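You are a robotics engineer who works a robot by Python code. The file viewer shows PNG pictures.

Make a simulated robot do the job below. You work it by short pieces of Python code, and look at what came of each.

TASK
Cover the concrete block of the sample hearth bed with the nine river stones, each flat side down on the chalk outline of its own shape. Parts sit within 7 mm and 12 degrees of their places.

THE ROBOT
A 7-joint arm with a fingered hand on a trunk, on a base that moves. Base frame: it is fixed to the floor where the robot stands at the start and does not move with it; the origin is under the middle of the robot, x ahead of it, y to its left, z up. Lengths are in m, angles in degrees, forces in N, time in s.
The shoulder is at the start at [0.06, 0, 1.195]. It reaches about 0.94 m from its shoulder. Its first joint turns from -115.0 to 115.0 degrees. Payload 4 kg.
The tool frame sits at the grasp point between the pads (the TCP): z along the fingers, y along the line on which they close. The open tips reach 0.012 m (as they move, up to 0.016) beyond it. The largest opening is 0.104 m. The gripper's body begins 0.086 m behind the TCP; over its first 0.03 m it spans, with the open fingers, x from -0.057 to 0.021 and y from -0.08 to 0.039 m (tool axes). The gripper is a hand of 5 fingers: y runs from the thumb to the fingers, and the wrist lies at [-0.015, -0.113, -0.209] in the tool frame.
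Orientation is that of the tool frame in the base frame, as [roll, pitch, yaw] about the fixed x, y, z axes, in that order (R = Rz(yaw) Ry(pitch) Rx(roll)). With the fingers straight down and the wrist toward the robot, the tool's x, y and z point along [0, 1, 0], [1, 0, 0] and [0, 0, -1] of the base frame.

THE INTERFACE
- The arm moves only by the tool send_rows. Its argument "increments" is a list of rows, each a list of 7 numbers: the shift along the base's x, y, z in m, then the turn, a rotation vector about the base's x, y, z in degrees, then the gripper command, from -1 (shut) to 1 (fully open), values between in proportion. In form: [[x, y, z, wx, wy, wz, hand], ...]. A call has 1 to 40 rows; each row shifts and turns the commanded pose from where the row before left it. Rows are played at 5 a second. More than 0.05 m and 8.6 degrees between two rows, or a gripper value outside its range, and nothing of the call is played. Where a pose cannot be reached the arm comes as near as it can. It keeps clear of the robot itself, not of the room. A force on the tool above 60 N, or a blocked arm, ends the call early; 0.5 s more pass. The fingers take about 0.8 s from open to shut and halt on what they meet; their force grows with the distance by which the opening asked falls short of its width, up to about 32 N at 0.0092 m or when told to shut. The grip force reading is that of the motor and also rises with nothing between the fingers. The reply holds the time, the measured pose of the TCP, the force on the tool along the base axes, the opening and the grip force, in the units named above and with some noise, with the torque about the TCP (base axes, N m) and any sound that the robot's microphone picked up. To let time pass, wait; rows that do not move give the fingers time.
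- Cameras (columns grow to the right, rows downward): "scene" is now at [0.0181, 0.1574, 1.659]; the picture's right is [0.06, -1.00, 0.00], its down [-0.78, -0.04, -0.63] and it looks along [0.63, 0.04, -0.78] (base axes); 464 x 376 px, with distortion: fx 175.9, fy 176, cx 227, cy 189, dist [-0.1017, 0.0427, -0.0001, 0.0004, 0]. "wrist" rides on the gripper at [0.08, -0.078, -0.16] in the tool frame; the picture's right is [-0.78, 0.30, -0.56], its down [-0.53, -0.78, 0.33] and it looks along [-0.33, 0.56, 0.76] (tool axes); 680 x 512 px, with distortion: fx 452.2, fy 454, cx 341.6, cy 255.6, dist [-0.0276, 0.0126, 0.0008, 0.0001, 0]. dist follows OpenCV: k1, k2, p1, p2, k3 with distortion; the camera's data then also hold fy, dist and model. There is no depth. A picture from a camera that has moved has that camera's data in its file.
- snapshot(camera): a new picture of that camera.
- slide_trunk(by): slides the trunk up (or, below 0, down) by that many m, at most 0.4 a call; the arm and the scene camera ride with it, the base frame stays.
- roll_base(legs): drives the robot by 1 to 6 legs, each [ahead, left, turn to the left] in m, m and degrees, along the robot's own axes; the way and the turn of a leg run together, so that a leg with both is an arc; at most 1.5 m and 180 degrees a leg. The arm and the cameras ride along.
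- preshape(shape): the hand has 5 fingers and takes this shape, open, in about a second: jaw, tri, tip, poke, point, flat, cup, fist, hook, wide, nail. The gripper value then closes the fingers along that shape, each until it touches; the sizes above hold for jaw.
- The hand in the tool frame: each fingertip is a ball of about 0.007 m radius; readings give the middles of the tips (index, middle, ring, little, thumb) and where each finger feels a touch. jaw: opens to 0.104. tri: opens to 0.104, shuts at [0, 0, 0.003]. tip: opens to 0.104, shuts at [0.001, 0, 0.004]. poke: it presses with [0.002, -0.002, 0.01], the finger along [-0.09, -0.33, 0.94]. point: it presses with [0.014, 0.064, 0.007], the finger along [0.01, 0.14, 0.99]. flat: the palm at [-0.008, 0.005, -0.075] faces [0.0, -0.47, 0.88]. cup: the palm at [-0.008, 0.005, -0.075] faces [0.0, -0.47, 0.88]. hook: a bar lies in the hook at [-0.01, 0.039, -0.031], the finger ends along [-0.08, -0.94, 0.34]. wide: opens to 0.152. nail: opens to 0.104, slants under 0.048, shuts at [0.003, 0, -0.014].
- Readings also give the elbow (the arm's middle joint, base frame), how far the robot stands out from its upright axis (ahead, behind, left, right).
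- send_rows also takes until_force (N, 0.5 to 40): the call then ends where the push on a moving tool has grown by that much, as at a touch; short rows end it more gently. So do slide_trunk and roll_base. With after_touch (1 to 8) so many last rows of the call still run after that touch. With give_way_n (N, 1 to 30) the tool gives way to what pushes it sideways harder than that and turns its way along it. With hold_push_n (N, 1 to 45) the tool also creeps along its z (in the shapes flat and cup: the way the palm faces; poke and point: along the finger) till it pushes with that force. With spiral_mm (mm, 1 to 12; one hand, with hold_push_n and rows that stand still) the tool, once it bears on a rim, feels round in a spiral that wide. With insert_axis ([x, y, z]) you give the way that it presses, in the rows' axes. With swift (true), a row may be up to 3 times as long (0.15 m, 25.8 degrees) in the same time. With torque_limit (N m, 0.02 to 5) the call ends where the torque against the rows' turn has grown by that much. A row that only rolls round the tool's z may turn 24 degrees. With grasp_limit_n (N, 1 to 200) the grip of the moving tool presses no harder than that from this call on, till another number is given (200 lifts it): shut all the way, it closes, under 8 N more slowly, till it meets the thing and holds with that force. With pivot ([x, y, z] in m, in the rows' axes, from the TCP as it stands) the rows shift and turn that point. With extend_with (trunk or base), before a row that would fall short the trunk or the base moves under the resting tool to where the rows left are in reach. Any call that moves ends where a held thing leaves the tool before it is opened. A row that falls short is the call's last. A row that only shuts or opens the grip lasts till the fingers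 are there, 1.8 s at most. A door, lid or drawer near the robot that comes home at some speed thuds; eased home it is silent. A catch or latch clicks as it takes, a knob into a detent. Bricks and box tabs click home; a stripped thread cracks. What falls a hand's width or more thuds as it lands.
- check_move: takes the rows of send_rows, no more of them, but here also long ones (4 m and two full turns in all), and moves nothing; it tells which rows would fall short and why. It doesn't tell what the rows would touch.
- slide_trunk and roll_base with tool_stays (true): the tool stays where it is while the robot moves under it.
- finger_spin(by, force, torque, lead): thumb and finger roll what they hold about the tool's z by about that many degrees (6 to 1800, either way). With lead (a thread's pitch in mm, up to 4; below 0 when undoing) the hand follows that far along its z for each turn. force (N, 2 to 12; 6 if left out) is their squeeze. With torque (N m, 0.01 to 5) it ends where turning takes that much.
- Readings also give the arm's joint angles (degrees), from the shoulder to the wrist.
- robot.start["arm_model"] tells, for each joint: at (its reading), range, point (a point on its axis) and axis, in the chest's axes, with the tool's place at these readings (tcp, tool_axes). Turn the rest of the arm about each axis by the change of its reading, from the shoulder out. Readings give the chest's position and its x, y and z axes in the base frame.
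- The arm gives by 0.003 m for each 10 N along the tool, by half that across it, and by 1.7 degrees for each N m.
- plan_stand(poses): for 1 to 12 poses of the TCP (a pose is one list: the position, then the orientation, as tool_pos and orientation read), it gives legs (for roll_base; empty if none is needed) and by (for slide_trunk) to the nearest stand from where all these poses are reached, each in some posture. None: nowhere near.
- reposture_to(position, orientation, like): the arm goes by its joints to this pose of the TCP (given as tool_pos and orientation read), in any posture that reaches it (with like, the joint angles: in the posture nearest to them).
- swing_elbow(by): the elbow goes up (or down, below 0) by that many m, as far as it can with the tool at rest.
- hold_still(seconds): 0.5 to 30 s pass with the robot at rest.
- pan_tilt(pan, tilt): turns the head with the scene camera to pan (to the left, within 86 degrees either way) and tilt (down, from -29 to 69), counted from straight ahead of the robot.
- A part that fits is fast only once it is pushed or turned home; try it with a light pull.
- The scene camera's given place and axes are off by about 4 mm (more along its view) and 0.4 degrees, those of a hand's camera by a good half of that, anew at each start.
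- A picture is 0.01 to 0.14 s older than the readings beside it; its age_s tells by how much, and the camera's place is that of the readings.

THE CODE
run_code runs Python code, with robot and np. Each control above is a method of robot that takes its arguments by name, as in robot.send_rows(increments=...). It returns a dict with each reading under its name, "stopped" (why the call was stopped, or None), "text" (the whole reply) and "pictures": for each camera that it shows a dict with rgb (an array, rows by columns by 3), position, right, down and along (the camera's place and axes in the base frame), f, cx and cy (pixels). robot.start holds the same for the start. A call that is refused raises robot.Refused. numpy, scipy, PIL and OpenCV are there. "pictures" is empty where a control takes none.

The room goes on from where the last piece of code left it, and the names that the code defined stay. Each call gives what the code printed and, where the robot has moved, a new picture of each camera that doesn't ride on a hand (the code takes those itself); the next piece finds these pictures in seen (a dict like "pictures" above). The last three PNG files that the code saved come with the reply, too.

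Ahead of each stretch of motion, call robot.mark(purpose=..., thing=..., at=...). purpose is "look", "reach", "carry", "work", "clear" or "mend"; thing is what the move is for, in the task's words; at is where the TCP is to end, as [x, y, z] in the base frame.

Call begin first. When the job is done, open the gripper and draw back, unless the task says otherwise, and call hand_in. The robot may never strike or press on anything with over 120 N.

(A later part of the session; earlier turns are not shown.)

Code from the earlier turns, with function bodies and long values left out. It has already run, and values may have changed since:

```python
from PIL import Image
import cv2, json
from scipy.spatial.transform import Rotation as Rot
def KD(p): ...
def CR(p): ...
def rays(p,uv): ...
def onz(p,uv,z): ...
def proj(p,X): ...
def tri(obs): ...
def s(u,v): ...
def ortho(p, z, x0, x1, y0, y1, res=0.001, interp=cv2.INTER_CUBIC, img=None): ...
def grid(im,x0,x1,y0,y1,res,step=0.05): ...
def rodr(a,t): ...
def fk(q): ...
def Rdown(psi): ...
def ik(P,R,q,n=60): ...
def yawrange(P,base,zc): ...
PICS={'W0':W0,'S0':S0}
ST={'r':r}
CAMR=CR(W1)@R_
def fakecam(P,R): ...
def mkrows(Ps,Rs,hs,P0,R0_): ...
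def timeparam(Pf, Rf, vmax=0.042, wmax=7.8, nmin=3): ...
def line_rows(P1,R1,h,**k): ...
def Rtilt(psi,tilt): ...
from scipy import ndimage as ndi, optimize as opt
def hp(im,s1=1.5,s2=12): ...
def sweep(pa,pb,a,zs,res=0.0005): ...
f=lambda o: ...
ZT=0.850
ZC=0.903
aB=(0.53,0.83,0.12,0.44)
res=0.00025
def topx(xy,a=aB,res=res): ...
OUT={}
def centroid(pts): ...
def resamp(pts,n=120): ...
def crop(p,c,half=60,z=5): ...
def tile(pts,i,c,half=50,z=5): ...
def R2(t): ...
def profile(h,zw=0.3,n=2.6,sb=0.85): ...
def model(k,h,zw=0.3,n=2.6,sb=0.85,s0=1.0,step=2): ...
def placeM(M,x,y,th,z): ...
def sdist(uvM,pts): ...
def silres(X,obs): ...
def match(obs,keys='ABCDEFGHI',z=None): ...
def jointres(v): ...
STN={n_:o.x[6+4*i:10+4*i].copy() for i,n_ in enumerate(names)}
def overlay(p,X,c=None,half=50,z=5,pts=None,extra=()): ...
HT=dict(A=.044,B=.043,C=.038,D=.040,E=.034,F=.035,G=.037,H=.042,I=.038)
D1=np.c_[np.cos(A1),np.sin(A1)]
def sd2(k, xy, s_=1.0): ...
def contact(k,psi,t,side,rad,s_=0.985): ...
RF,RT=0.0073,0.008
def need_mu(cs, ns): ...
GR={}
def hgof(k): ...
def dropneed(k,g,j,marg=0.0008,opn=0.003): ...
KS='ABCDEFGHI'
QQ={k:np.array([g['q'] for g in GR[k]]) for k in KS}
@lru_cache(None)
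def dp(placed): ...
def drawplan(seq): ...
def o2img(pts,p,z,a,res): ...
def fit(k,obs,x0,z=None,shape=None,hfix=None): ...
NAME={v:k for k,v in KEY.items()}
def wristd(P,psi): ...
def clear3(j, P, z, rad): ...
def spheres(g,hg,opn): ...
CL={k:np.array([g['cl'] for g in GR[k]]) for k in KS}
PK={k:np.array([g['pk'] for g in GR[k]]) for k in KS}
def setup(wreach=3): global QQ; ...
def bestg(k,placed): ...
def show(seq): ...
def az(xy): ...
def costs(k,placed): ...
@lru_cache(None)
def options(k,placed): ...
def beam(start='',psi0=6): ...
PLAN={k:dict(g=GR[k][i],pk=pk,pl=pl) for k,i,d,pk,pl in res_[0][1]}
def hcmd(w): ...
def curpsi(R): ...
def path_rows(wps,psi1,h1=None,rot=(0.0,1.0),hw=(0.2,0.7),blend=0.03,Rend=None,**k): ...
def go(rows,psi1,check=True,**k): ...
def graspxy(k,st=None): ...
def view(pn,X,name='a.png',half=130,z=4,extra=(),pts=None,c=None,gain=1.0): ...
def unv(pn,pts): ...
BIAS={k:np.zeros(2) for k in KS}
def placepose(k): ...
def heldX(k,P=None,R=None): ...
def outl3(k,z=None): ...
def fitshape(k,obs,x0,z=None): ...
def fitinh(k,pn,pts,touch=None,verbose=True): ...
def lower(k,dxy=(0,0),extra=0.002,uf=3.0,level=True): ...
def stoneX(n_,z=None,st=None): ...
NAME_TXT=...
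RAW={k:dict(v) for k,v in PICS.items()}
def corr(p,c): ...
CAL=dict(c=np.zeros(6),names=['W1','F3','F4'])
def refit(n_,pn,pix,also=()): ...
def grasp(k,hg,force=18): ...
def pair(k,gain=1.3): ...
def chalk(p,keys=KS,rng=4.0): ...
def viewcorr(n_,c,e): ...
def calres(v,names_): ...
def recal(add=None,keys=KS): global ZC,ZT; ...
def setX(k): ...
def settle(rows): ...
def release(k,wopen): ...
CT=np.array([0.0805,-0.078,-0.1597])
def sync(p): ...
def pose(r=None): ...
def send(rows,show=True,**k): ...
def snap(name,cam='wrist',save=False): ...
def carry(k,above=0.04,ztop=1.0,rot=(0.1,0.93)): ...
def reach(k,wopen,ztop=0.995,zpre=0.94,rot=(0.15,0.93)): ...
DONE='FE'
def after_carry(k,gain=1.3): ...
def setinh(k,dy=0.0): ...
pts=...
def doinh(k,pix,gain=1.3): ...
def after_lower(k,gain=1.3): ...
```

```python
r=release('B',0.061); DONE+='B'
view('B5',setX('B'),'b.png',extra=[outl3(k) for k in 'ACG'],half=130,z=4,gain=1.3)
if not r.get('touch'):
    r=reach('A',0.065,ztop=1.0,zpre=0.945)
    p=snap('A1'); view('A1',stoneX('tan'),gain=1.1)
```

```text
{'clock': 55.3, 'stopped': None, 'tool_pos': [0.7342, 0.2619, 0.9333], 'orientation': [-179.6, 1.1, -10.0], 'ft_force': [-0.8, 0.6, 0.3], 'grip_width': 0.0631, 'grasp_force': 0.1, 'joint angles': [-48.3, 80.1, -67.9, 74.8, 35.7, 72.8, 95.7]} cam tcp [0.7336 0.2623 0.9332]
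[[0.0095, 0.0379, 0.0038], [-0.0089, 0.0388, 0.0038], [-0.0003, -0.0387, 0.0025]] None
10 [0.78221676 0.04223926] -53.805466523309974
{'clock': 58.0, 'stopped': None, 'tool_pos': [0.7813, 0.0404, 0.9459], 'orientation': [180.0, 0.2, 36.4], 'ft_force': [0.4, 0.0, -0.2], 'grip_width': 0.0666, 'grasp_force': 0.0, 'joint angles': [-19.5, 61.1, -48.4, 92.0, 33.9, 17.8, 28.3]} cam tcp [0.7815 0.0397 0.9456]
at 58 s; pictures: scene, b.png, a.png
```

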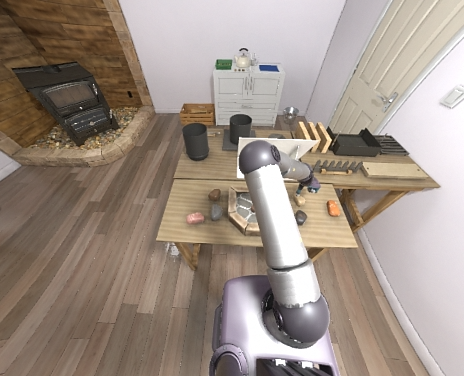

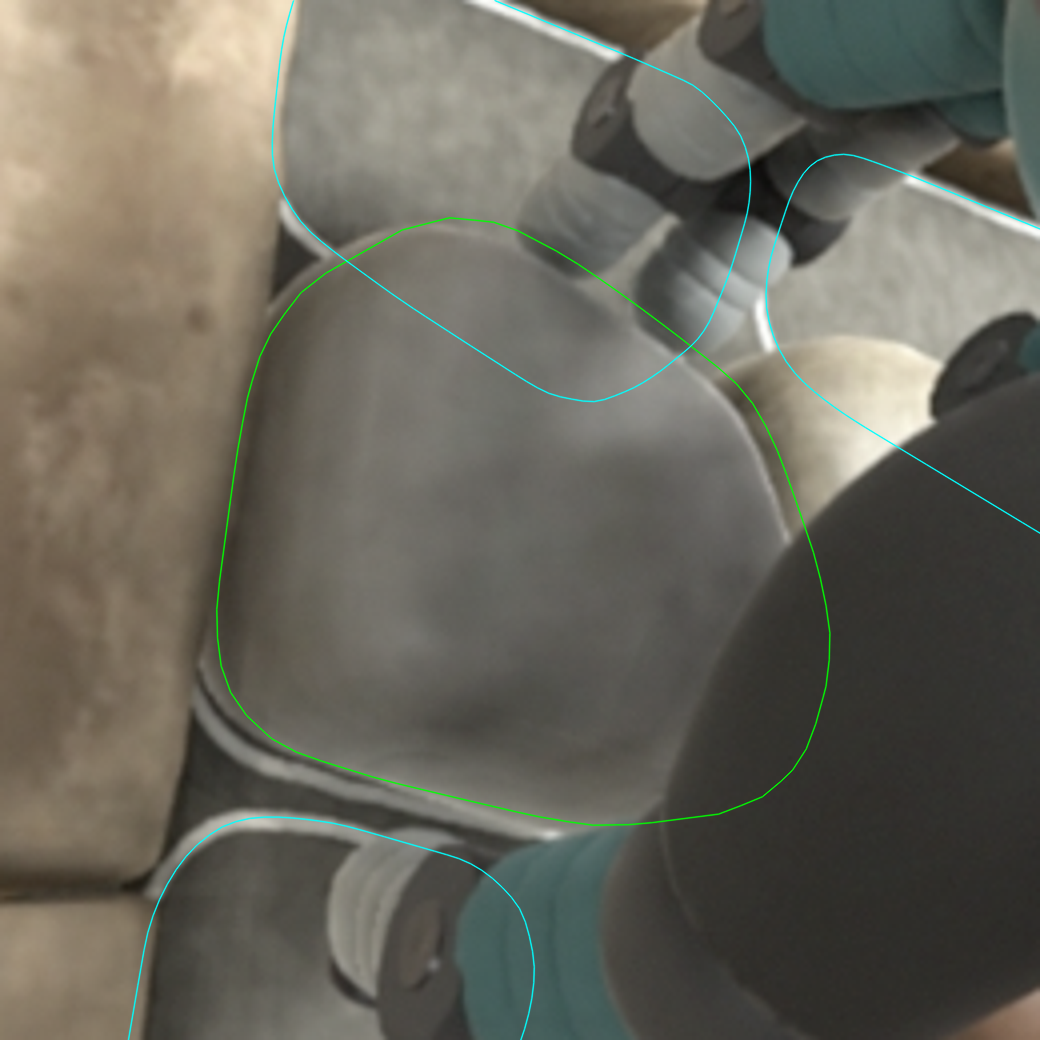

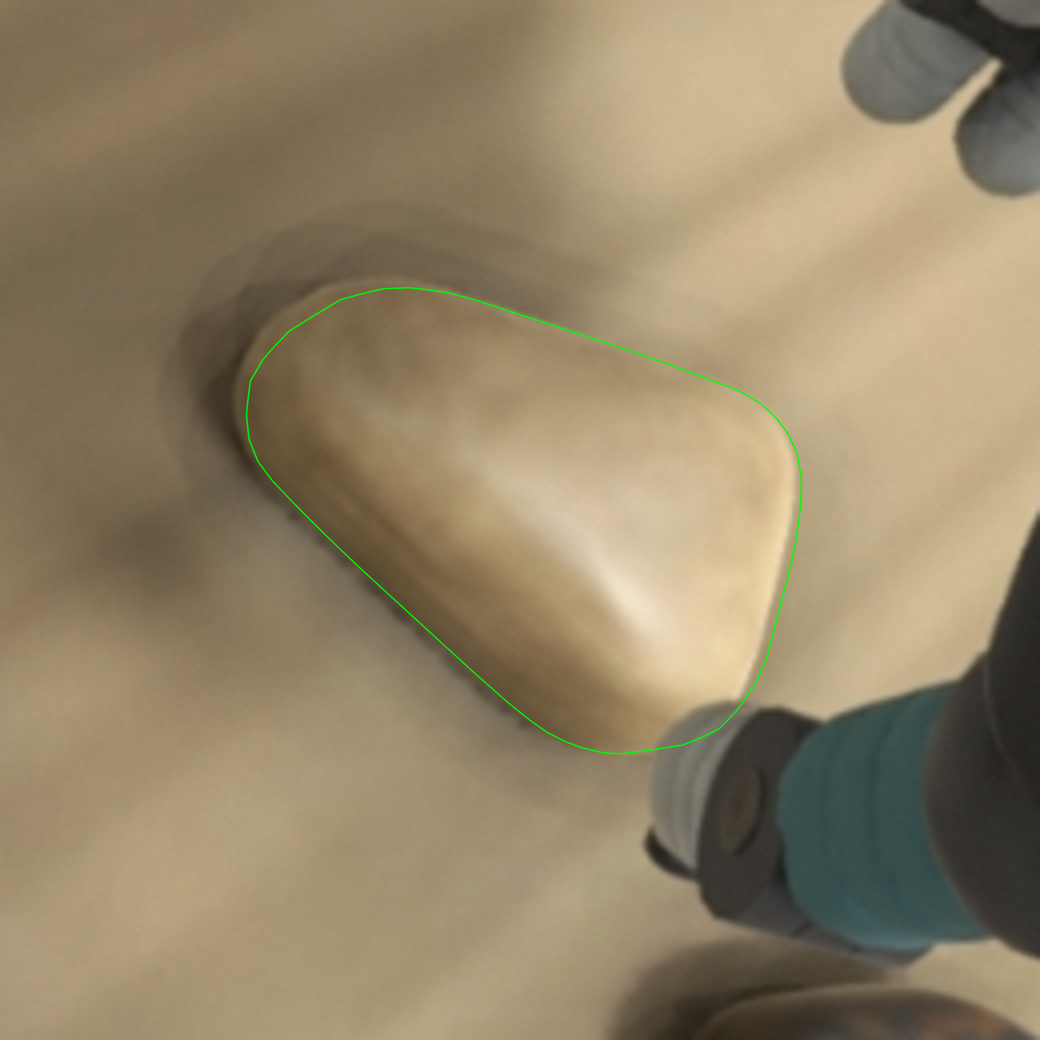

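```python
def send(rows,show=True,**k):
    P0,R0_=pose()
    r=robot.send_rows(increments=rows,**k); ST['r']=r
    pic=dict(robot.snapshot(camera='wrist')['pictures']['wrist']); sync(pic)
    meas=0.5*(ST['P']+np.array(r['tool_pos'])); pred=P0+np.array(rows)[:,:3].sum(0)
    est=meas.copy()
    if r['stopped'] is None and np.linalg.norm(meas-pred)<0.005: est=0.5*pred+0.5*meas
    elif np.linalg.norm((meas-pred)[:2])<0.004: est[:2]=0.5*pred[:2]+0.5*meas[:2]
    ST['P']=est; pic['position']=est+ST['R']@CT; ST['pic']=pic
    if show: print({q:r.get(q) for q in('clock','stopped','tool_pos','orientation','ft_force','grip_width','grasp_force','joint angles')},'meas-pred',((meas-pred)*1000).round(1))
    return r
pts=refit('tan','A1',[(385,278),(440,287),(530,316),(630,350),(720,382),(765,405),(792,445),(799,495),(788,570),(768,645),(745,698),(650,752),(600,755),(555,738),(500,698),(420,627),(340,553),(275,490),(245,450),(234,400),(248,350),(285,312),(330,287)])
view('A1',stoneX('tan'),'c.png',pts=pts,gain=1.1,z=3)
if grasp('A',0.028):
    r=carry('A',above=0.04,ztop=1.008)
    if r: after_carry('A')
```

```text
tan [0.7832, 0.0427, -48.7812, 0.042, 0.3559, 4.0764, 1.0273] 0.56 moved [0.8 0.6] 0.0
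{'clock': 61.5, 'stopped': None, 'tool_pos': [0.7849, 0.0435, 0.8839], 'orientation': [180.0, 0.1, 36.4], 'ft_force': [1.7, 0.2, 1.5], 'grip_width': 0.0327, 'grasp_force': 18.7, 'joint angles': [-17.3, 68.0, -44.1, 89.6, 35.9, 12.8, 30.2]} meas-pred [1.4 1.  1.2]
tips [[0.0089, 0.0221, 0.0031], [-0.0085, 0.0253, 0.0033], [0.0001, -0.0242, 0.0034]] touch [[0.0079, 0.0176, 0.0047], [-0.0097, 0.0207, 0.0042], None, None, [-0.0015, -0.0196, 0.0048]]
width 0.0387 planned 0.0428 dy -0.0003
12
{'clock': 62.6, 'stopped': 'stopped in row 4: the held thing left the tool; the commanded pose is now the measured one', 'tool_pos': [0.7854, 0.0424, 0.9168], 'orientation': [-179.9, 0.1, 36.9], 'ft_force': [-0.2, -0.2, -0.2], 'grip_width': 0.0133, 'grasp_force': 17.9, 'joint angles': [-18.4, 63.9, -46.3, 91.0, 35.1, 15.5, 28.1]} meas-pred [  52.1 -280.1  -58.6]
None
cal B4 43 0.12 [-0.83  0.5   0.72] [-0.17 -0.01 -0.05] 0.9038 view err [ 0.26  0.02 -0.17] [-0.   -0.01 -0.  ] map shift [0. 0.]
code13:22: RuntimeWarning: invalid value encountered in cast
  q=((U-(np.array(c)-half)+.5)*z-.5); h=cv2.convexHull((q*16).astype(np.int32)); cv2.polylines(im,[h],True,(0,255,0) if j==0 else (0,255,255),1,cv2.LINE_AA,4)
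at 63 s; pictures: scene, c.png, a.png, b.png
```

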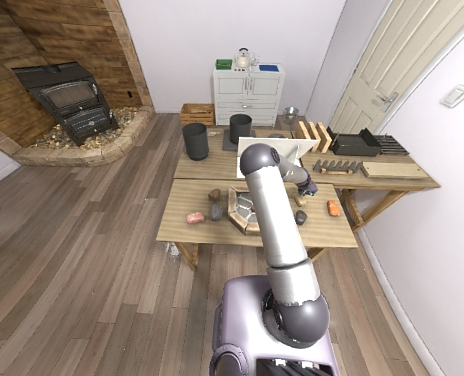

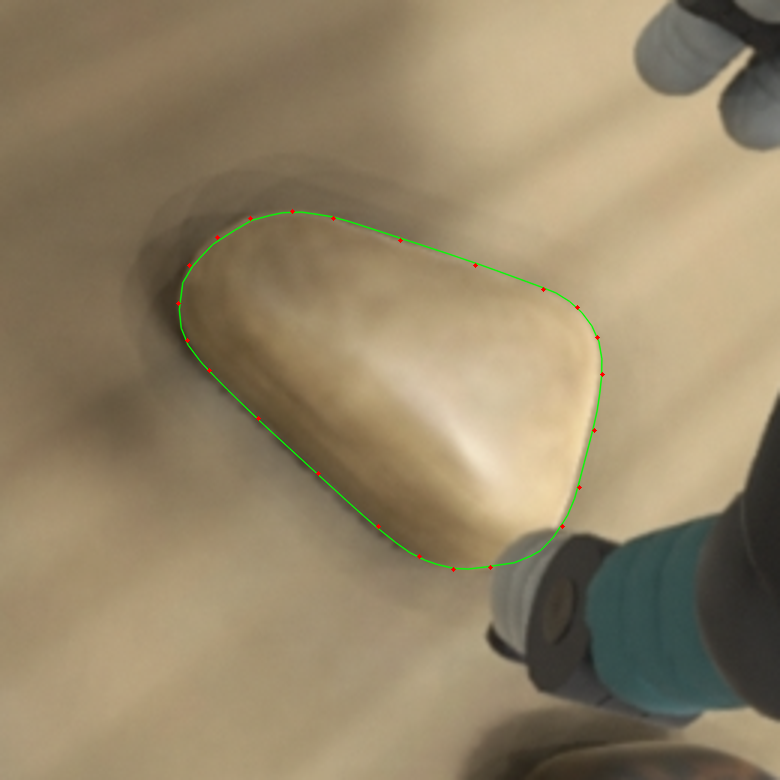

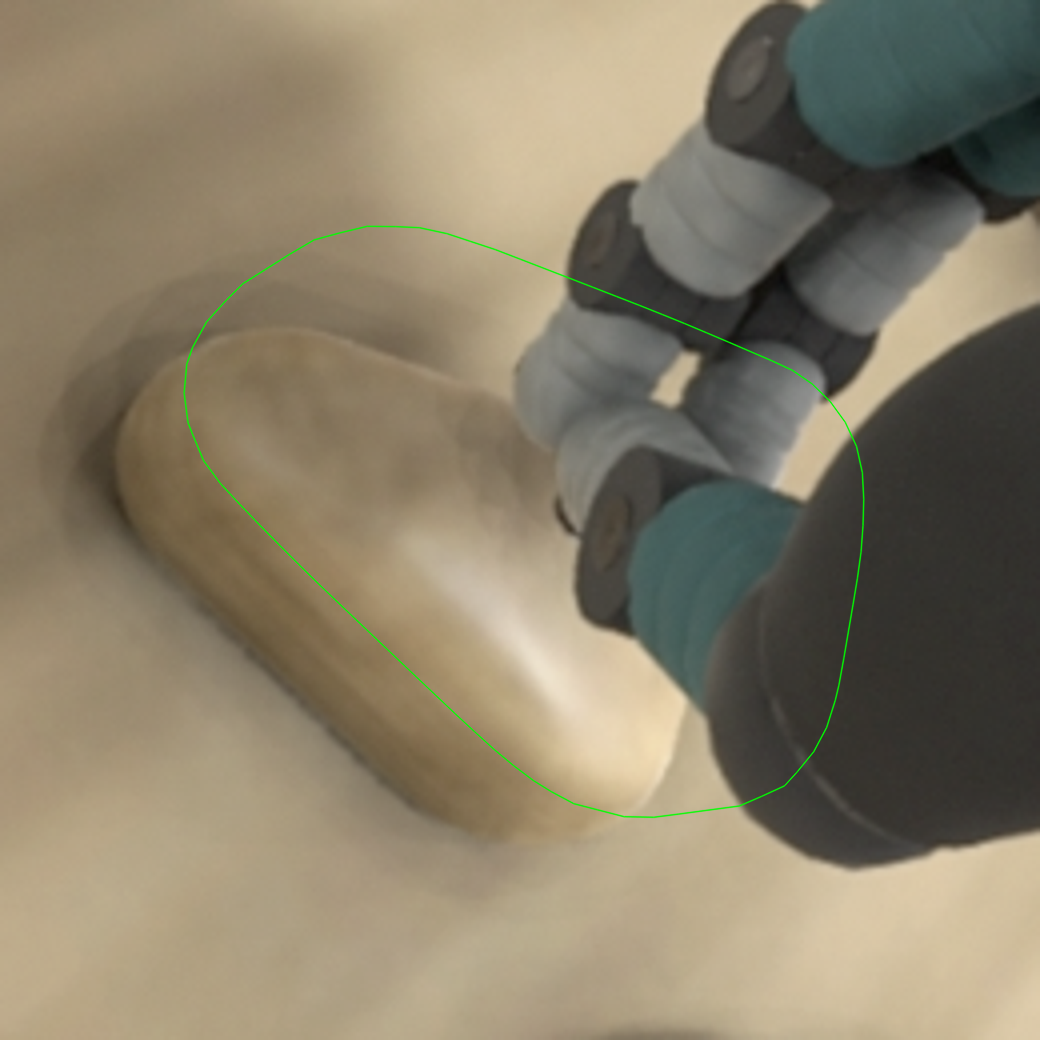

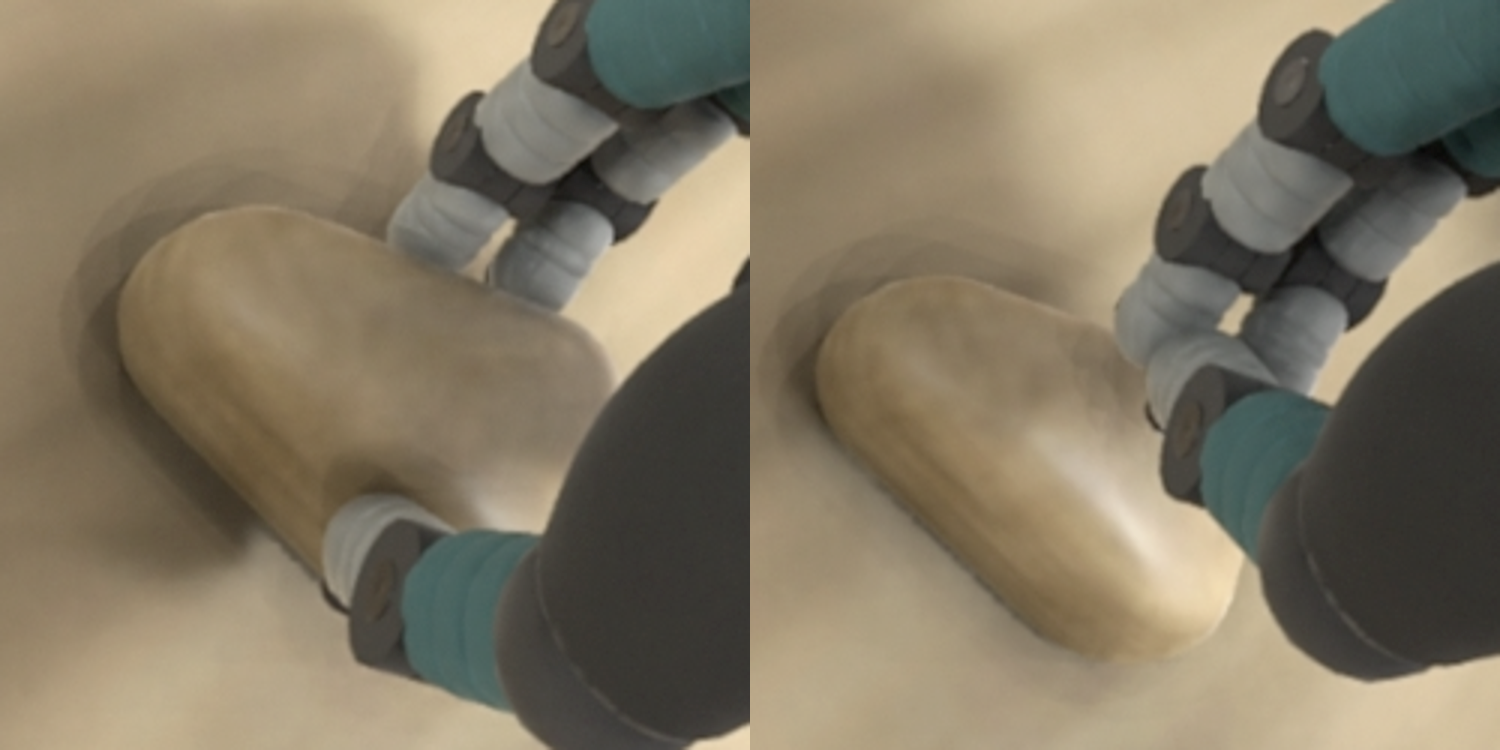

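```python
ST['psi']=curpsi(pose()[1]); ST['h']=-1.0
pts=refit('tan','A3',[(280,326),(330,334),(400,360),(480,392),(515,405),(683,715),(668,770),(640,810),(590,833),(530,842),(470,832),(415,805),(330,728),(240,642),(160,560),(128,515),(116,465),(128,415),(165,368),(220,337)])
view('A3',stoneX('tan'),'c.png',pts=pts,gain=1.1,z=3)
HT.update(F=0.037,E=0.034,B=0.044,A=0.042)
SUP={k:ndi.gaussian_filter1d((o['loc']@D1.T).max(0),3,mode='wrap') for k,o in OUT.items()}
PROF={j:profile(HT[j],0.33,3.6,0.86)[4:] for j in KS}
def cone(cs,ns,u):
    w=np.array([-u[1],u[0]]); P=cs-ns*np.array([RT,RF,RF])[:,None]
    cr=lambda a,b:a[...,0]*b[...,1]-a[...,1]*b[...,0]
    best=90
    for sh_ in (0.4,0.5,0.6):
        a1=np.linspace(-0.6,0.6,241)[:,None]; f1=-sh_*u+a1*w
        r1,r2=P[1]-P[0],P[2]-P[0]
        a2=-(cr(r1,f1)+cr(r2,-(1-sh_)*u))/cr(r2,w); f2=-(1-sh_)*u+a2[:,None]*w; f0=-(f1+f2)
        ang=np.max([np.degrees(np.arccos(np.clip(-(f@n)/np.linalg.norm(f,axis=1),-1,1))) for f,n in zip((f0,f1,f2),ns)],0)
        best=min(best,ang.min()+(0 if sh_==0.5 else 1.5))
    return best
def hgof(k): return 0.021
REM='ACDGHI'
for k in REM:
    L=[]; x,y,th,h=STN[NAME[k]]
    for psi in range(0,360,4):
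        for t in np.arange(-0.012,0.0121,0.002):
            c0,n0,l0=contact(k,psi,t,-1,RT,0.99); c1,n1,l1=contact(k,psi,t+0.009,1,RF,0.99); c2,n2,l2=contact(k,psi,t-0.009,1,RF,0.99)
            wdt=l0+(l1+l2)/2-RT-RF
            if l0+max(l1,l2)-RT-RF>0.095 or abs(l1-l2)>0.011: continue
            u=np.array([np.cos(np.radians(psi)),np.sin(np.radians(psi))])
            dev=np.degrees(np.arccos(np.clip([-n0@u,n1@u,n2@u],-1,1)))
            if dev.max()>45: continue
            a_=cone(np.array([c0,c1,c2]),np.array([n0,n1,n2]),u)
            if a_>26: continue
            g=dict(psi=psi,t=t,cs=np.array([c0,c1,c2]),dev=dev,mu=round(a_,1),w=wdt,dl=abs(l1-l2),u=u,l=(l0,l1,l2))
            P,z,rad=spheres(g,hgof(k),0.0015)
            g['cl']=np.array([0.03 if j==k or np.linalg.norm(OUT[j]['c']-OUT[k]['c'])>0.125 else clear3(j,P+OUT[k]['c']-OUT[j]['c'],z,rad) for j in KS])
            P,z,rad=spheres(g,hgof(k),0.007); Pw=P@R2(th).T+[x,y]
            g['pk']=np.array([0.03 if j==k or j not in REM or np.linalg.norm(STN[NAME[j]][:2]-[x,y])>0.14 else clear3(j,(Pw-STN[NAME[j]][:2])@R2(STN[NAME[j]][2]),z,rad) for j in KS])
            g['wd']=max(wristd([x,y,0.879],psi+th),wristd([*OUT[k]['c'],0.93],psi))
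            g['rimc']=(Pw[:,1]-(0.425+(Pw[:,0]-0.62)*0.06)-0.02).min() if y>0.3 else 0.05
            L.append(g)
    GR[k]=L; CL[k]=np.array([g['cl'] for g in L]); PK[k]=np.array([g['pk'] for g in L])
    QQ[k]=np.array([(g['mu']/8)**2+(g['dev'].max()/28)**2+(g['t']/0.005)**2+(g['dl']/0.006)**2+max(0,g['w']-0.078)/0.007+(3 if g['wd']>0.69 else 0)+(5 if g['rimc']<0 else 0) for g in L])
options.cache_clear()
res_=beam('BEF',-54); seen_=set()
for c,seq in res_[:40]:
    o_=''.join(s_[0] for s_ in seq)
    if o_ in seen_: continue
    seen_.add(o_); print(round(c,1),[(k,round(pk),int(pl)) for k,i,d,pk,pl in seq]); show([s_[:3] for s_ in seq])
    if len(seen_)>2: break
O=ortho(PICS['W2'],ZC,*aB,res=res)
drawplan([s_[:3] for s_ in res_[0][1]])
```

```text
tan [0.7806, 0.0399, -49.006, 0.0397, 0.3866, 4.0968, 1.0198] 0.68 moved [-2.6 -2.8] -0.2
38.9 [('A', -57, -8), ('I', -4, 92), ('G', 9, 4), ('H', 68, 152), ('C', 147, -12), ('D', -41, 96)]
A tan psi -8 pick -57 t -0.002 mu 11.1 dev [10. 14.  8.] w 0.042 dl 0.004 clear 18.2 wd 0.5
I greyL psi 92 pick -4 t 0.006 mu 6.3 dev [ 5. 11. 26.] w 0.088 dl 0.004 clear 21.3 wd 0.424
G orange psi 4 pick 9 t 0.002 mu 1.2 dev [ 1. 16. 15.] w 0.091 dl 0.001 clear 4.3 wd 0.567
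H brown psi 152 pick 68 t 0.0 mu 10.4 dev [10.  6. 11.] w 0.051 dl 0.003 clear 13.1 wd 0.551
C black psi -12 pick 147 t 0.002 mu 7.7 dev [ 7. 18. 14.] w 0.071 dl 0.002 clear -2.8 wd 0.593
D pink psi 96 pick -41 t 0.0 mu 20.7 dev [18. 25.  2.] w 0.079 dl 0.003 clear -0.2 wd 0.539
39.4 [('A', -57, -8), ('I', -4, 92), ('H', 68, 152), ('G', 9, 4), ('D', -41, 96), ('C', 147, -12)]
A tan psi -8 pick -57 t -0.002 mu 11.1 dev [10. 14.  8.] w 0.042 dl 0.004 clear 18.2 wd 0.5
I greyL psi 92 pick -4 t 0.006 mu 6.3 dev [ 5. 11. 26.] w 0.088 dl 0.004 clear 21.3 wd 0.424
H brown psi 152 pick 68 t 0.0 mu 10.4 dev [10.  6. 11.] w 0.051 dl 0.003 clear 13.1 wd 0.551
G orange psi 4 pick 9 t 0.002 mu 1.2 dev [ 1. 16. 15.] w 0.091 dl 0.001 clear 4.3 wd 0.567
D pink psi 96 pick -41 t 0.0 mu 20.7 dev [18. 25.  2.] w 0.079 dl 0.003 clear -0.2 wd 0.539
C black psi -12 pick 147 t 0.002 mu 7.7 dev [ 7. 18. 14.] w 0.071 dl 0.002 clear -2.8 wd 0.593
40.7 [('A', -57, -8), ('I', -4, 92), ('H', 68, 152), ('D', -41, 96), ('G', 9, 4), ('C', -173, 28)]
A tan psi -8 pick -57 t -0.002 mu 11.1 dev [10. 14.  8.] w 0.042 dl 0.004 clear 18.2 wd 0.5
I greyL psi 92 pick -4 t 0.006 mu 6.3 dev [ 5. 11. 26.] w 0.088 dl 0.004 clear 21.3 wd 0.424
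H brown psi 152 pick 68 t 0.0 mu 10.4 dev [10.  6. 11.] w 0.051 dl 0.003 clear 13.1 wd 0.551
D pink psi 96 pick -41 t 0.0 mu 20.7 dev [18. 25.  2.] w 0.079 dl 0.003 clear -0.2 wd 0.539
G orange psi 4 pick 9 t 0.002 mu 1.2 dev [ 1. 16. 15.] w 0.091 dl 0.001 clear 4.3 wd 0.567
C black psi 28 pick -173 t -0.004 mu 10.1 dev [ 9. 21. 18.] w 0.077 dl 0.001 clear -1.3 wd 0.579
at 63 s; pictures: c.png, a.png
```

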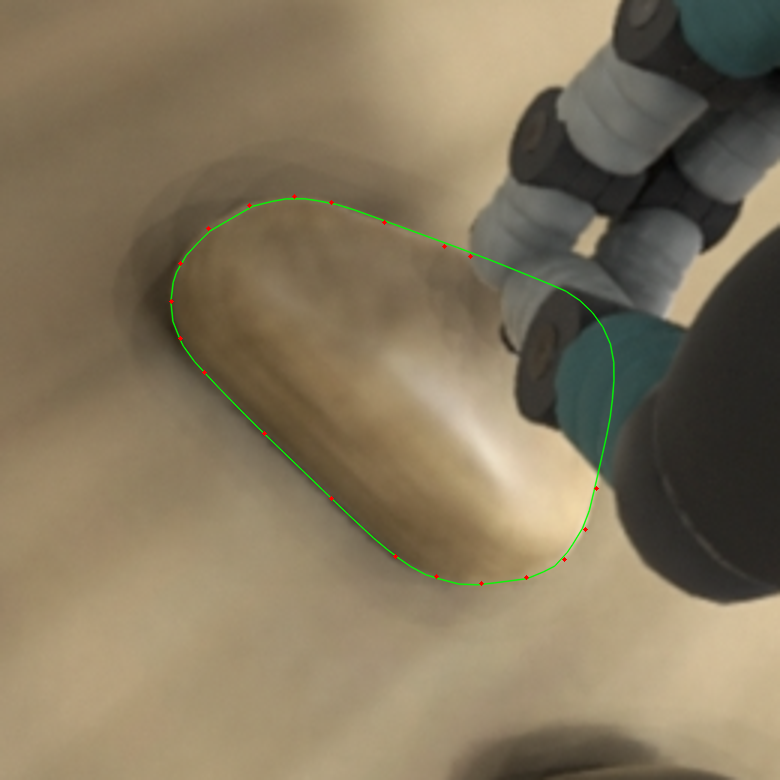

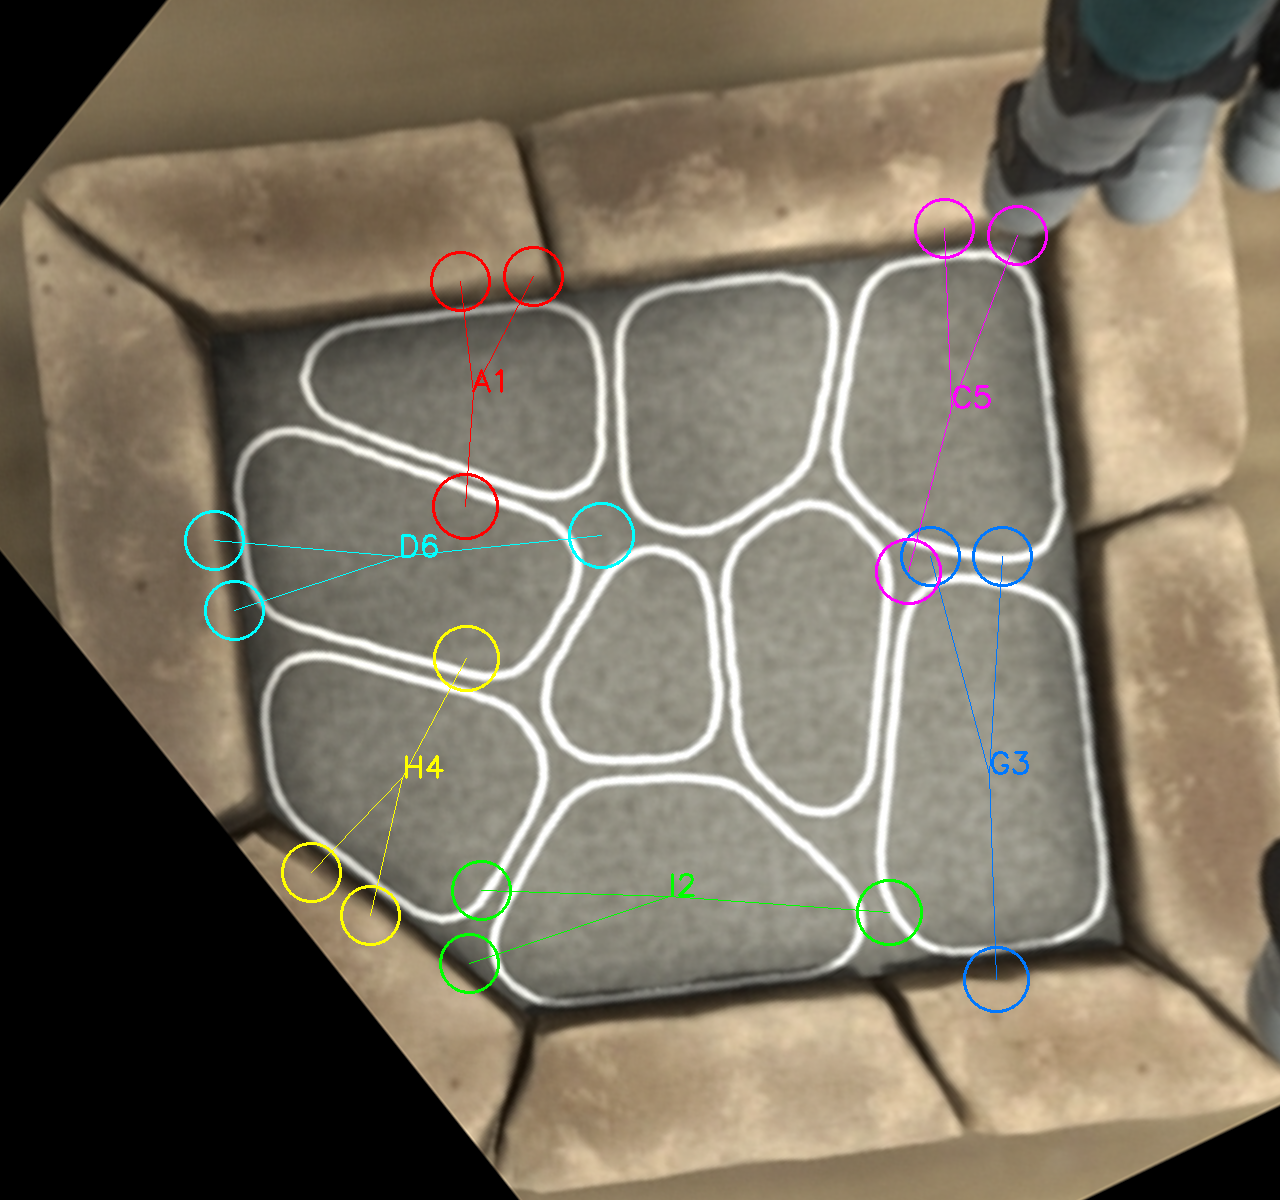

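```python
NB=dict(A='D',D='AH',H='DI',I='HG',G='IC',C='G')
import itertools
for k in 'ADHIGC':
    for n_ in range(len(NB[k])+1):
        for sub in itertools.combinations(NB[k],n_):
            placed='BEF'+''.join(sub); idx=[KS.index(j) for j in placed]; d=CL[k][:,idx].min(1)
            s_=k+' with '+(''.join(sub) or '-').ljust(2)
            for lim in (0.002,0.0,-0.002):
                m=np.where(d>=lim)[0]
                if len(m):
                    i=m[QQ[k][m].argmin()]; g=GR[k][i]
                    s_+=' | q%4.1f psi%4d t%3d mu%4.1f dev%2d w%2d dl%2d cl%4.1f'%(QQ[k][i],(g['psi']+180)%360-180,round(g['t']*1000),g['mu'],g['dev'].max(),g['w']*1000,g['dl']*1000,d[i]*1000)
                else: s_+=' | none'
            print(s_)
```

```text
A with -  | q 2.7 psi  -8 t -2 mu11.1 dev14 w42 dl 3 cl18.2 | q 2.7 psi  -8 t -2 mu11.1 dev14 w42 dl 3 cl18.2 | q 2.7 psi  -8 t -2 mu11.1 dev14 w42 dl 3 cl18.2
A with D  | none | q18.6 psi  28 t-12 mu25.9 dev24 w50 dl 7 cl 0.6 | q12.5 psi  56 t  6 mu21.3 dev43 w69 dl 7 cl-1.2
D with -  | q 0.3 psi 164 t  0 mu 4.0 dev 3 w46 dl 0 cl29.7 | q 0.3 psi 164 t  0 mu 4.0 dev 3 w46 dl 0 cl29.7 | q 0.3 psi 164 t  0 mu 4.0 dev 3 w46 dl 0 cl29.7
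D with A  | none | none | q 7.8 psi  92 t -2 mu20.5 dev18 w81 dl 2 cl-1.8
D with H  | none | none | q 7.8 psi  92 t -2 mu20.5 dev18 w81 dl 2 cl-1.8
D with AH | none | none | q 7.8 psi  92 t -2 mu20.5 dev18 w81 dl 2 cl-1.8
H with -  | q 1.1 psi-136 t -2 mu 4.7 dev15 w73 dl 3 cl24.6 | q 1.1 psi-136 t -2 mu 4.7 dev15 w73 dl 3 cl24.6 | q 1.1 psi-136 t -2 mu 4.7 dev15 w73 dl 3 cl24.6
H with D  | q 1.4 psi-132 t -2 mu 7.3 dev12 w73 dl 2 cl 3.2 | q 1.4 psi-132 t -2 mu 7.3 dev12 w73 dl 2 cl 3.2 | q 1.1 psi-136 t -2 mu 4.7 dev15 w73 dl 3 cl-0.3
H with I  | q 2.1 psi 152 t  0 mu10.4 dev10 w51 dl 2 cl13.1 | q 2.1 psi 152 t  0 mu10.4 dev10 w51 dl 2 cl13.1 | q 2.1 psi 152 t  0 mu10.4 dev10 w51 dl 2 cl13.1
H with DI | none | none | none
I with -  | q 4.8 psi  92 t  6 mu 6.3 dev25 w88 dl 3 cl21.3 | q 4.8 psi  92 t  6 mu 6.3 dev25 w88 dl 3 cl21.3 | q 4.8 psi  92 t  6 mu 6.3 dev25 w88 dl 3 cl21.3
I with H  | q 6.5 psi -80 t -8 mu 7.2 dev30 w87 dl 4 cl 4.5 | q 5.4 psi -84 t -8 mu 2.8 dev30 w88 dl 2 cl 0.8 | q 5.4 psi -84 t -8 mu 2.8 dev30 w88 dl 2 cl 0.8
I with G  | q 9.9 psi  68 t -4 mu14.2 dev17 w80 dl 3 cl 3.0 | q 5.8 psi  76 t  2 mu15.9 dev16 w83 dl 4 cl 1.1 | q 5.8 psi  76 t  2 mu15.9 dev16 w83 dl 4 cl 1.1
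I with HG | none | none | q11.9 psi 112 t  2 mu25.2 dev31 w80 dl 2 cl-1.2
G with -  | q 2.3 psi   8 t  0 mu 1.0 dev18 w90 dl 1 cl 2.4 | q 2.3 psi   8 t  0 mu 1.0 dev18 w90 dl 1 cl 2.4 | q 2.3 psi   8 t  0 mu 1.0 dev18 w90 dl 1 cl 2.4
G with I  | q 2.3 psi   8 t  0 mu 1.0 dev18 w90 dl 1 cl 2.4 | q 2.3 psi   8 t  0 mu 1.0 dev18 w90 dl 1 cl 2.4 | q 2.3 psi   8 t  0 mu 1.0 dev18 w90 dl 1 cl 2.4
G with C  | q 8.0 psi -80 t-12 mu11.6 dev 9 w54 dl 1 cl 2.2 | q 6.8 psi -80 t-10 mu12.8 dev10 w54 dl 1 cl 0.2 | q 5.8 psi -80 t -8 mu13.8 dev11 w54 dl 1 cl-1.7
G with IC | q10.8 psi 160 t  2 mu18.7 dev23 w87 dl 0 cl 2.2 | q 8.2 psi 160 t  0 mu13.3 dev27 w88 dl 1 cl 0.2 | q 5.8 psi -80 t -8 mu13.8 dev11 w54 dl 1 cl-1.7
C with -  | q 1.1 psi  24 t -2 mu 4.4 dev23 w76 dl 0 cl 4.8 | q 1.1 psi  24 t -2 mu 4.4 dev23 w76 dl 0 cl 4.8 | q 1.0 psi -12 t  0 mu 5.7 dev18 w71 dl 0 cl-1.0
C with G  | q14.1 psi  28 t -8 mu25.9 dev24 w75 dl 3 cl 2.7 | q 6.2 psi  28 t -6 mu16.4 dev18 w76 dl 2 cl 0.6 | q 2.8 psi  28 t -4 mu10.1 dev21 w76 dl 0 cl-1.3
at 63 s; pictures: none, as the robot has not moved
```

```python
def choose(k,psi,t,pk=None):
    g=min(GR[k],key=lambda g:abs((g['psi']-psi+180)%360-180)+abs(g['t']-t)*1000); th=STN[NAME[k]][2]
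    if pk is None: pk=(psi+th+180)%360-180
    PLAN[k].update(g=g,pl=psi,pk=pk); print(k,g['psi'],round(g['t'],3),g['mu'],g['dev'].round(),round(g['w'],4),round(g['dl'],4),'pick',round(pk))
def report(k,r):
    t=r.get('touch'); f=r['fingertips']
    if not t: print('no touch'); return False
    s_=''
    for i in (0,1,4):
        if t[i] is None: s_+=' -'; continue
        d=np.array(t[i])-f[i]; s_+=' (h %d, v %d)'%(np.degrees(np.arctan2(d[0],abs(d[1]))),np.degrees(np.arctan2(d[2],np.hypot(d[0],d[1]))))
    print('tips',[f[i] for i in(0,1,4)],'touch',[t[i] for i in (0,1,4)],s_); return all(t[i] is not None for i in(0,1,4))
def grasp(k,hg,force=22,pre=None):
    xy,psi,loc=graspxy(k); Pg=np.array([*xy,ZT+hg+0.0036]); P0,_=pose()
    if pre: ST['h']=hcmd(pre)
    rows,_=path_rows([[xy[0],xy[1],P0[2]-(0.004 if pre else 0.015)],Pg],psi,None,rot=(0,0.4),blend=0.01,vmax=0.02)
    if pre: rows=[[0,0,0,0,0,0,hcmd(pre)]]+rows
    rows.append([0,0,0,0,0,0,-1.0])
    r=go(rows,psi,grasp_limit_n=force)
    PLAN[k]['Pg']=pose(); PLAN[k]['hg']=hg; snap(k+'2')
    ok=report(k,r) and r['stopped'] is None
    if ok:
        t=r['touch']; wd=(t[0][1]+t[1][1])/2-t[4][1]; dy=((t[0][1]+t[1][1])/2+t[4][1])/2
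        print('width',round(wd,4),'planned',round(PLAN[k]['g']['w'],4),'dy',round(dy,4),'grip height',round(pose()[0][2]-ZT-0.0036,4)); ok=abs(wd-PLAN[k]['g']['w'])<0.004
        setinh(k,dy)
    return ok
choose('A',-8,-0.002)
robot.mark(purpose="mend",thing=NAME_TXT['A'],at=[*map(float,graspxy('A')[0]),0.875])
ok=grasp('A',0.0195,pre=0.066); print(ok)
view('A2',stoneX('tan'),gain=1.2)
```

```text
A 352 -0.002 11.1 [10. 14.  8.] 0.0421 0.0038 pick -57
{'clock': 67.4, 'stopped': None, 'tool_pos': [0.7787, 0.0396, 0.8754], 'orientation': [180.0, -0.1, 32.8], 'ft_force': [0.6, 0.7, 0.4], 'grip_width': 0.0339, 'grasp_force': 21.4, 'joint angles': [-18.6, 70.2, -46.1, 89.6, 37.6, 14.2, 33.3]} meas-pred [-0.  1. -0.]
tips [[0.0091, 0.0241, 0.004], [-0.0081, 0.029, 0.0043], [0.0007, -0.0239, 0.0028]] touch [[0.0075, 0.0204, 0.0038], [-0.009, 0.0245, 0.0033], [-0.0003, -0.0203, 0.0028]]  (h -23, v -2) (h -11, v -12) (h -15, v 0)
width 0.0427 planned 0.0421 dy 0.0011 grip height 0.0195
True
at 67 s; pictures: scene, a.png
```

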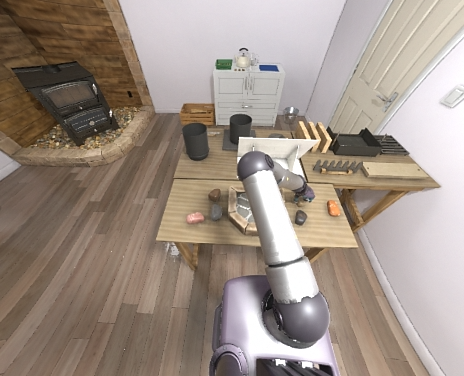

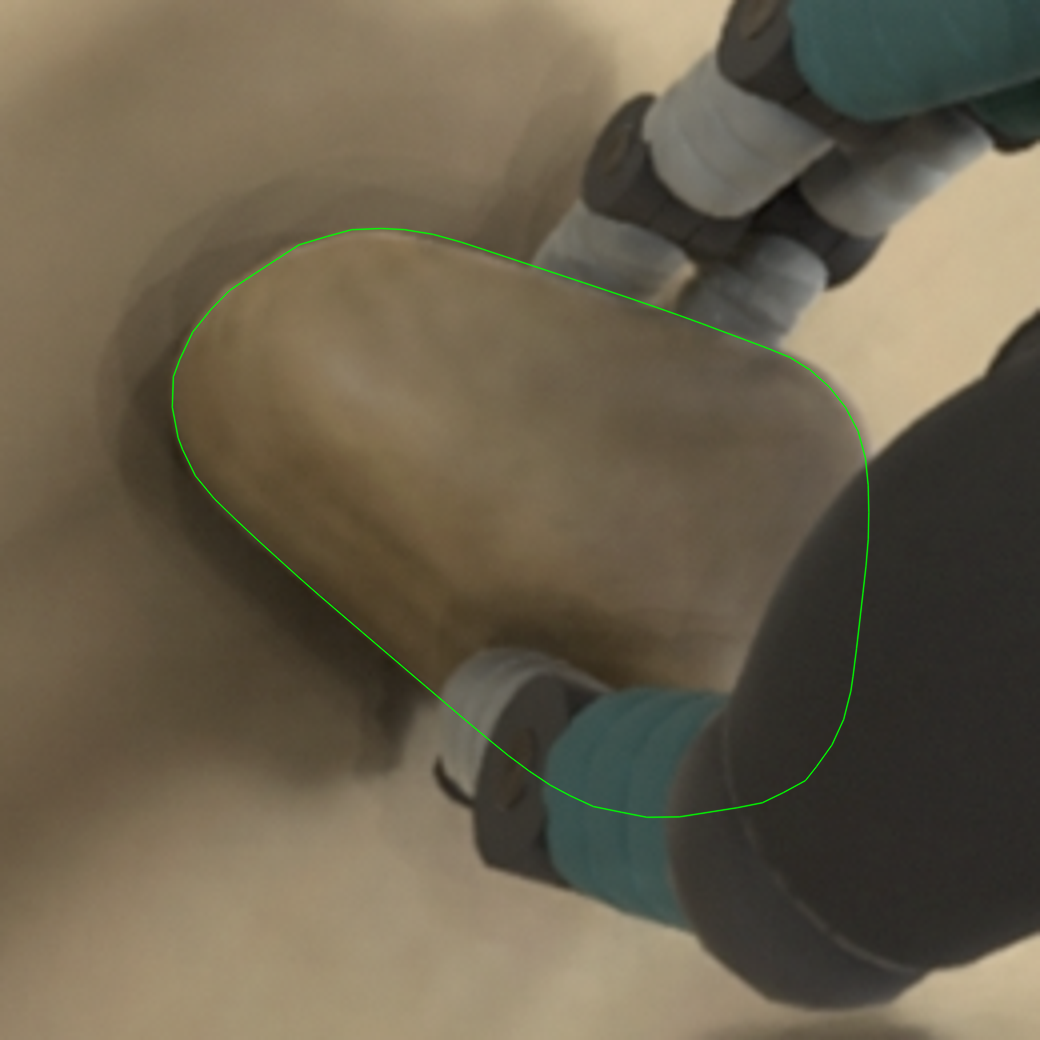

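```python
def lift(k,h=0.025):
    P,R,psi=placepose(k); robot.mark(purpose="carry",thing=NAME_TXT[k],at=P.tolist())
    t0=ST['r']['touch']
    r=go([[0,0,d*h,0,0,0,-1.0] for d in (0.2,0.35,0.45)],ST['psi'],check=False); ok=report(k,r) and r['stopped'] is None
    if ok:
        t=r['touch']; w1=(t[0][1]+t[1][1])/2-t[4][1]; w0=(t0[0][1]+t0[1][1])/2-t0[4][1]; print('width change',round((w1-w0)*1000,1)); ok=w0-w1<0.002
    snap(k+'L'); return ok
if lift('A'):
    r=carry('A',above=0.04,ztop=1.0,rot=(0.05,0.93))
    if r and r['stopped'] is None: report('A',r); after_carry('A')
else: view('AL',heldX('A'))
```

```text
{'clock': 68.6, 'stopped': None, 'tool_pos': [0.7784, 0.0398, 0.8993], 'orientation': [-179.9, -0.1, 32.8], 'ft_force': [-0.3, 1.1, -3.3], 'grip_width': 0.033, 'grasp_force': 22.2, 'joint angles': [-19.4, 67.4, -47.6, 90.5, 36.5, 16.2, 32.9]} meas-pred [-1.   1.1 -1.1]
tips [[0.0101, 0.0227, 0.0039], [-0.0081, 0.029, 0.0043], [0.0007, -0.0239, 0.0028]] touch [[0.0086, 0.0189, 0.0046], [-0.0087, 0.0244, 0.0042], [-0.0014, -0.019, 0.0033]]  (h -21, v 9) (h -7, v -1) (h -23, v 5)
width change -2.1
at 69 s; pictures: scene, a.png
```

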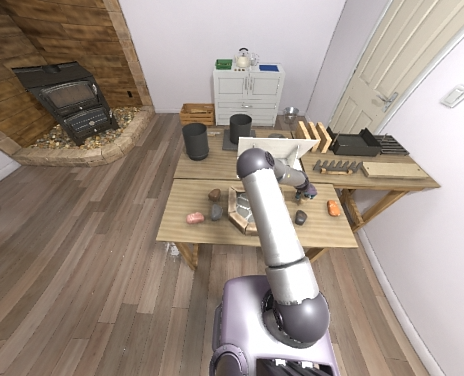

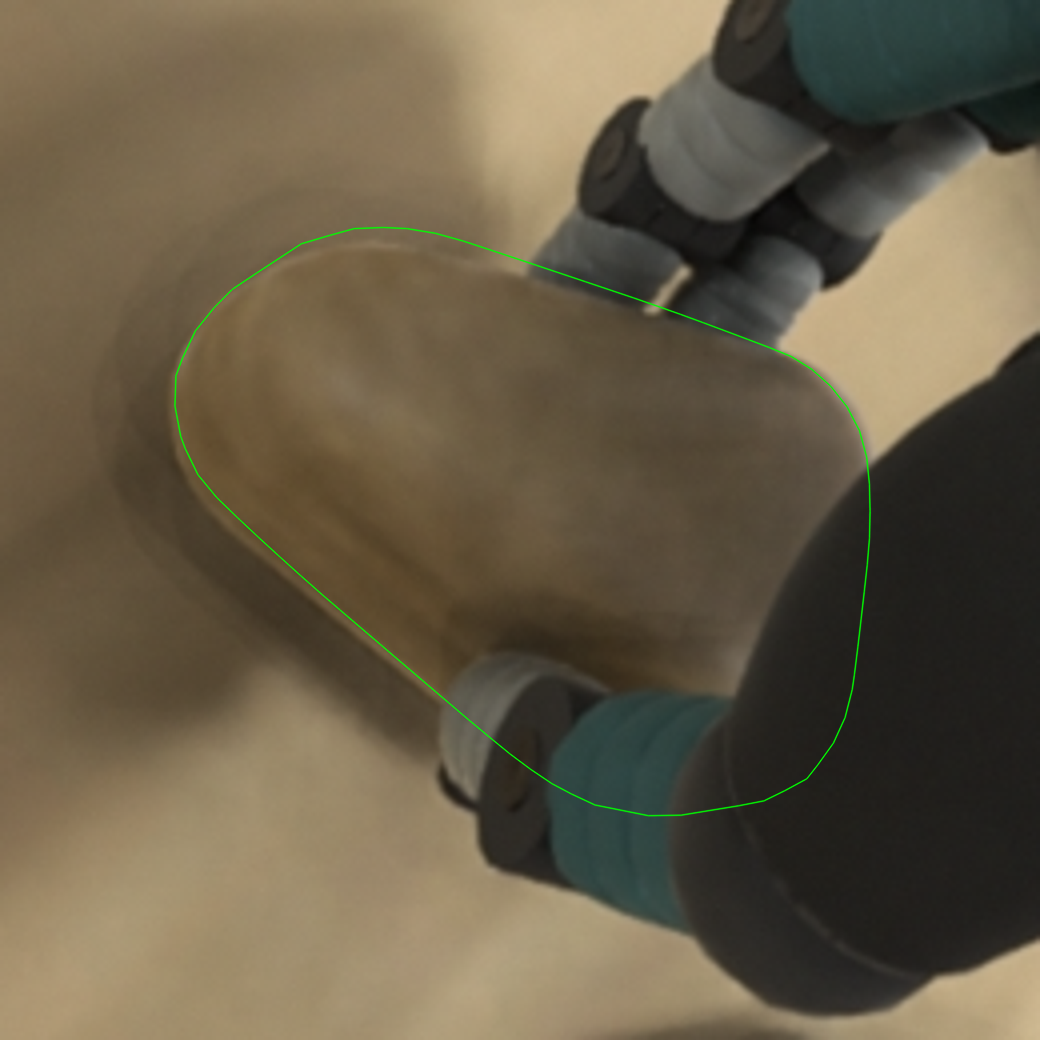

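```python
pn=robot.snapshot(camera='wrist')['pictures']['wrist']
def gray(p): return cv2.cvtColor(p['rgb'],cv2.COLOR_RGB2GRAY).astype(np.float32)
A_=ndi.gaussian_filter(gray(RAW['AL']),1)[270:350,215:340]; B_=ndi.gaussian_filter(gray(pn),1)[270:350,215:340]
cc,Wm=cv2.findTransformECC(A_,B_,np.eye(2,3,dtype=np.float32),cv2.MOTION_TRANSLATION); print(cc,Wm[:,2])
if np.abs(Wm[:,2]).max()<1.0:
    r=carry('A',above=0.04,ztop=1.0,rot=(0.05,0.93))
    if r and r['stopped'] is None: report('A',r); after_carry('A')
```

```text
0.9996737723608592 [-0.0009323 -0.0021511]
11
{'clock': 71.3, 'stopped': None, 'tool_pos': [0.7313, 0.319, 0.9675], 'orientation': [-179.8, 0.0, 81.8], 'ft_force': [0.5, -1.2, -2.9], 'grip_width': 0.0322, 'grasp_force': 21.6, 'joint angles': [-37.1, 43.3, -30.6, 106.6, 22.5, 2.6, 11.7]} meas-pred [ 0.1 -1.2  0.5]
tips [[0.0088, 0.024, 0.005], [-0.0093, 0.0275, 0.0044], [0.0006, -0.0242, 0.0026]] touch [[0.0082, 0.0202, 0.0036], [-0.0101, 0.0235, 0.0041], [0.0006, -0.0199, 0.0027]]  (h -8, v -19) (h -11, v -4) (h 0, v 1)
[[0.0082, 0.0202, 0.0036], [-0.0101, 0.0235, 0.0041], None, None, [0.0006, -0.0199, 0.0027]]
cal A3 97 0.12 [-0.81  0.61  0.68] [-0.19  0.   -0.04] 0.9037 view err [ 0.03 -0.6  -0.32] [-0.01 -0.    0.01] map shift [-0.02  0.1 ]
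at 71 s; pictures: scene, a.png, b.png
```

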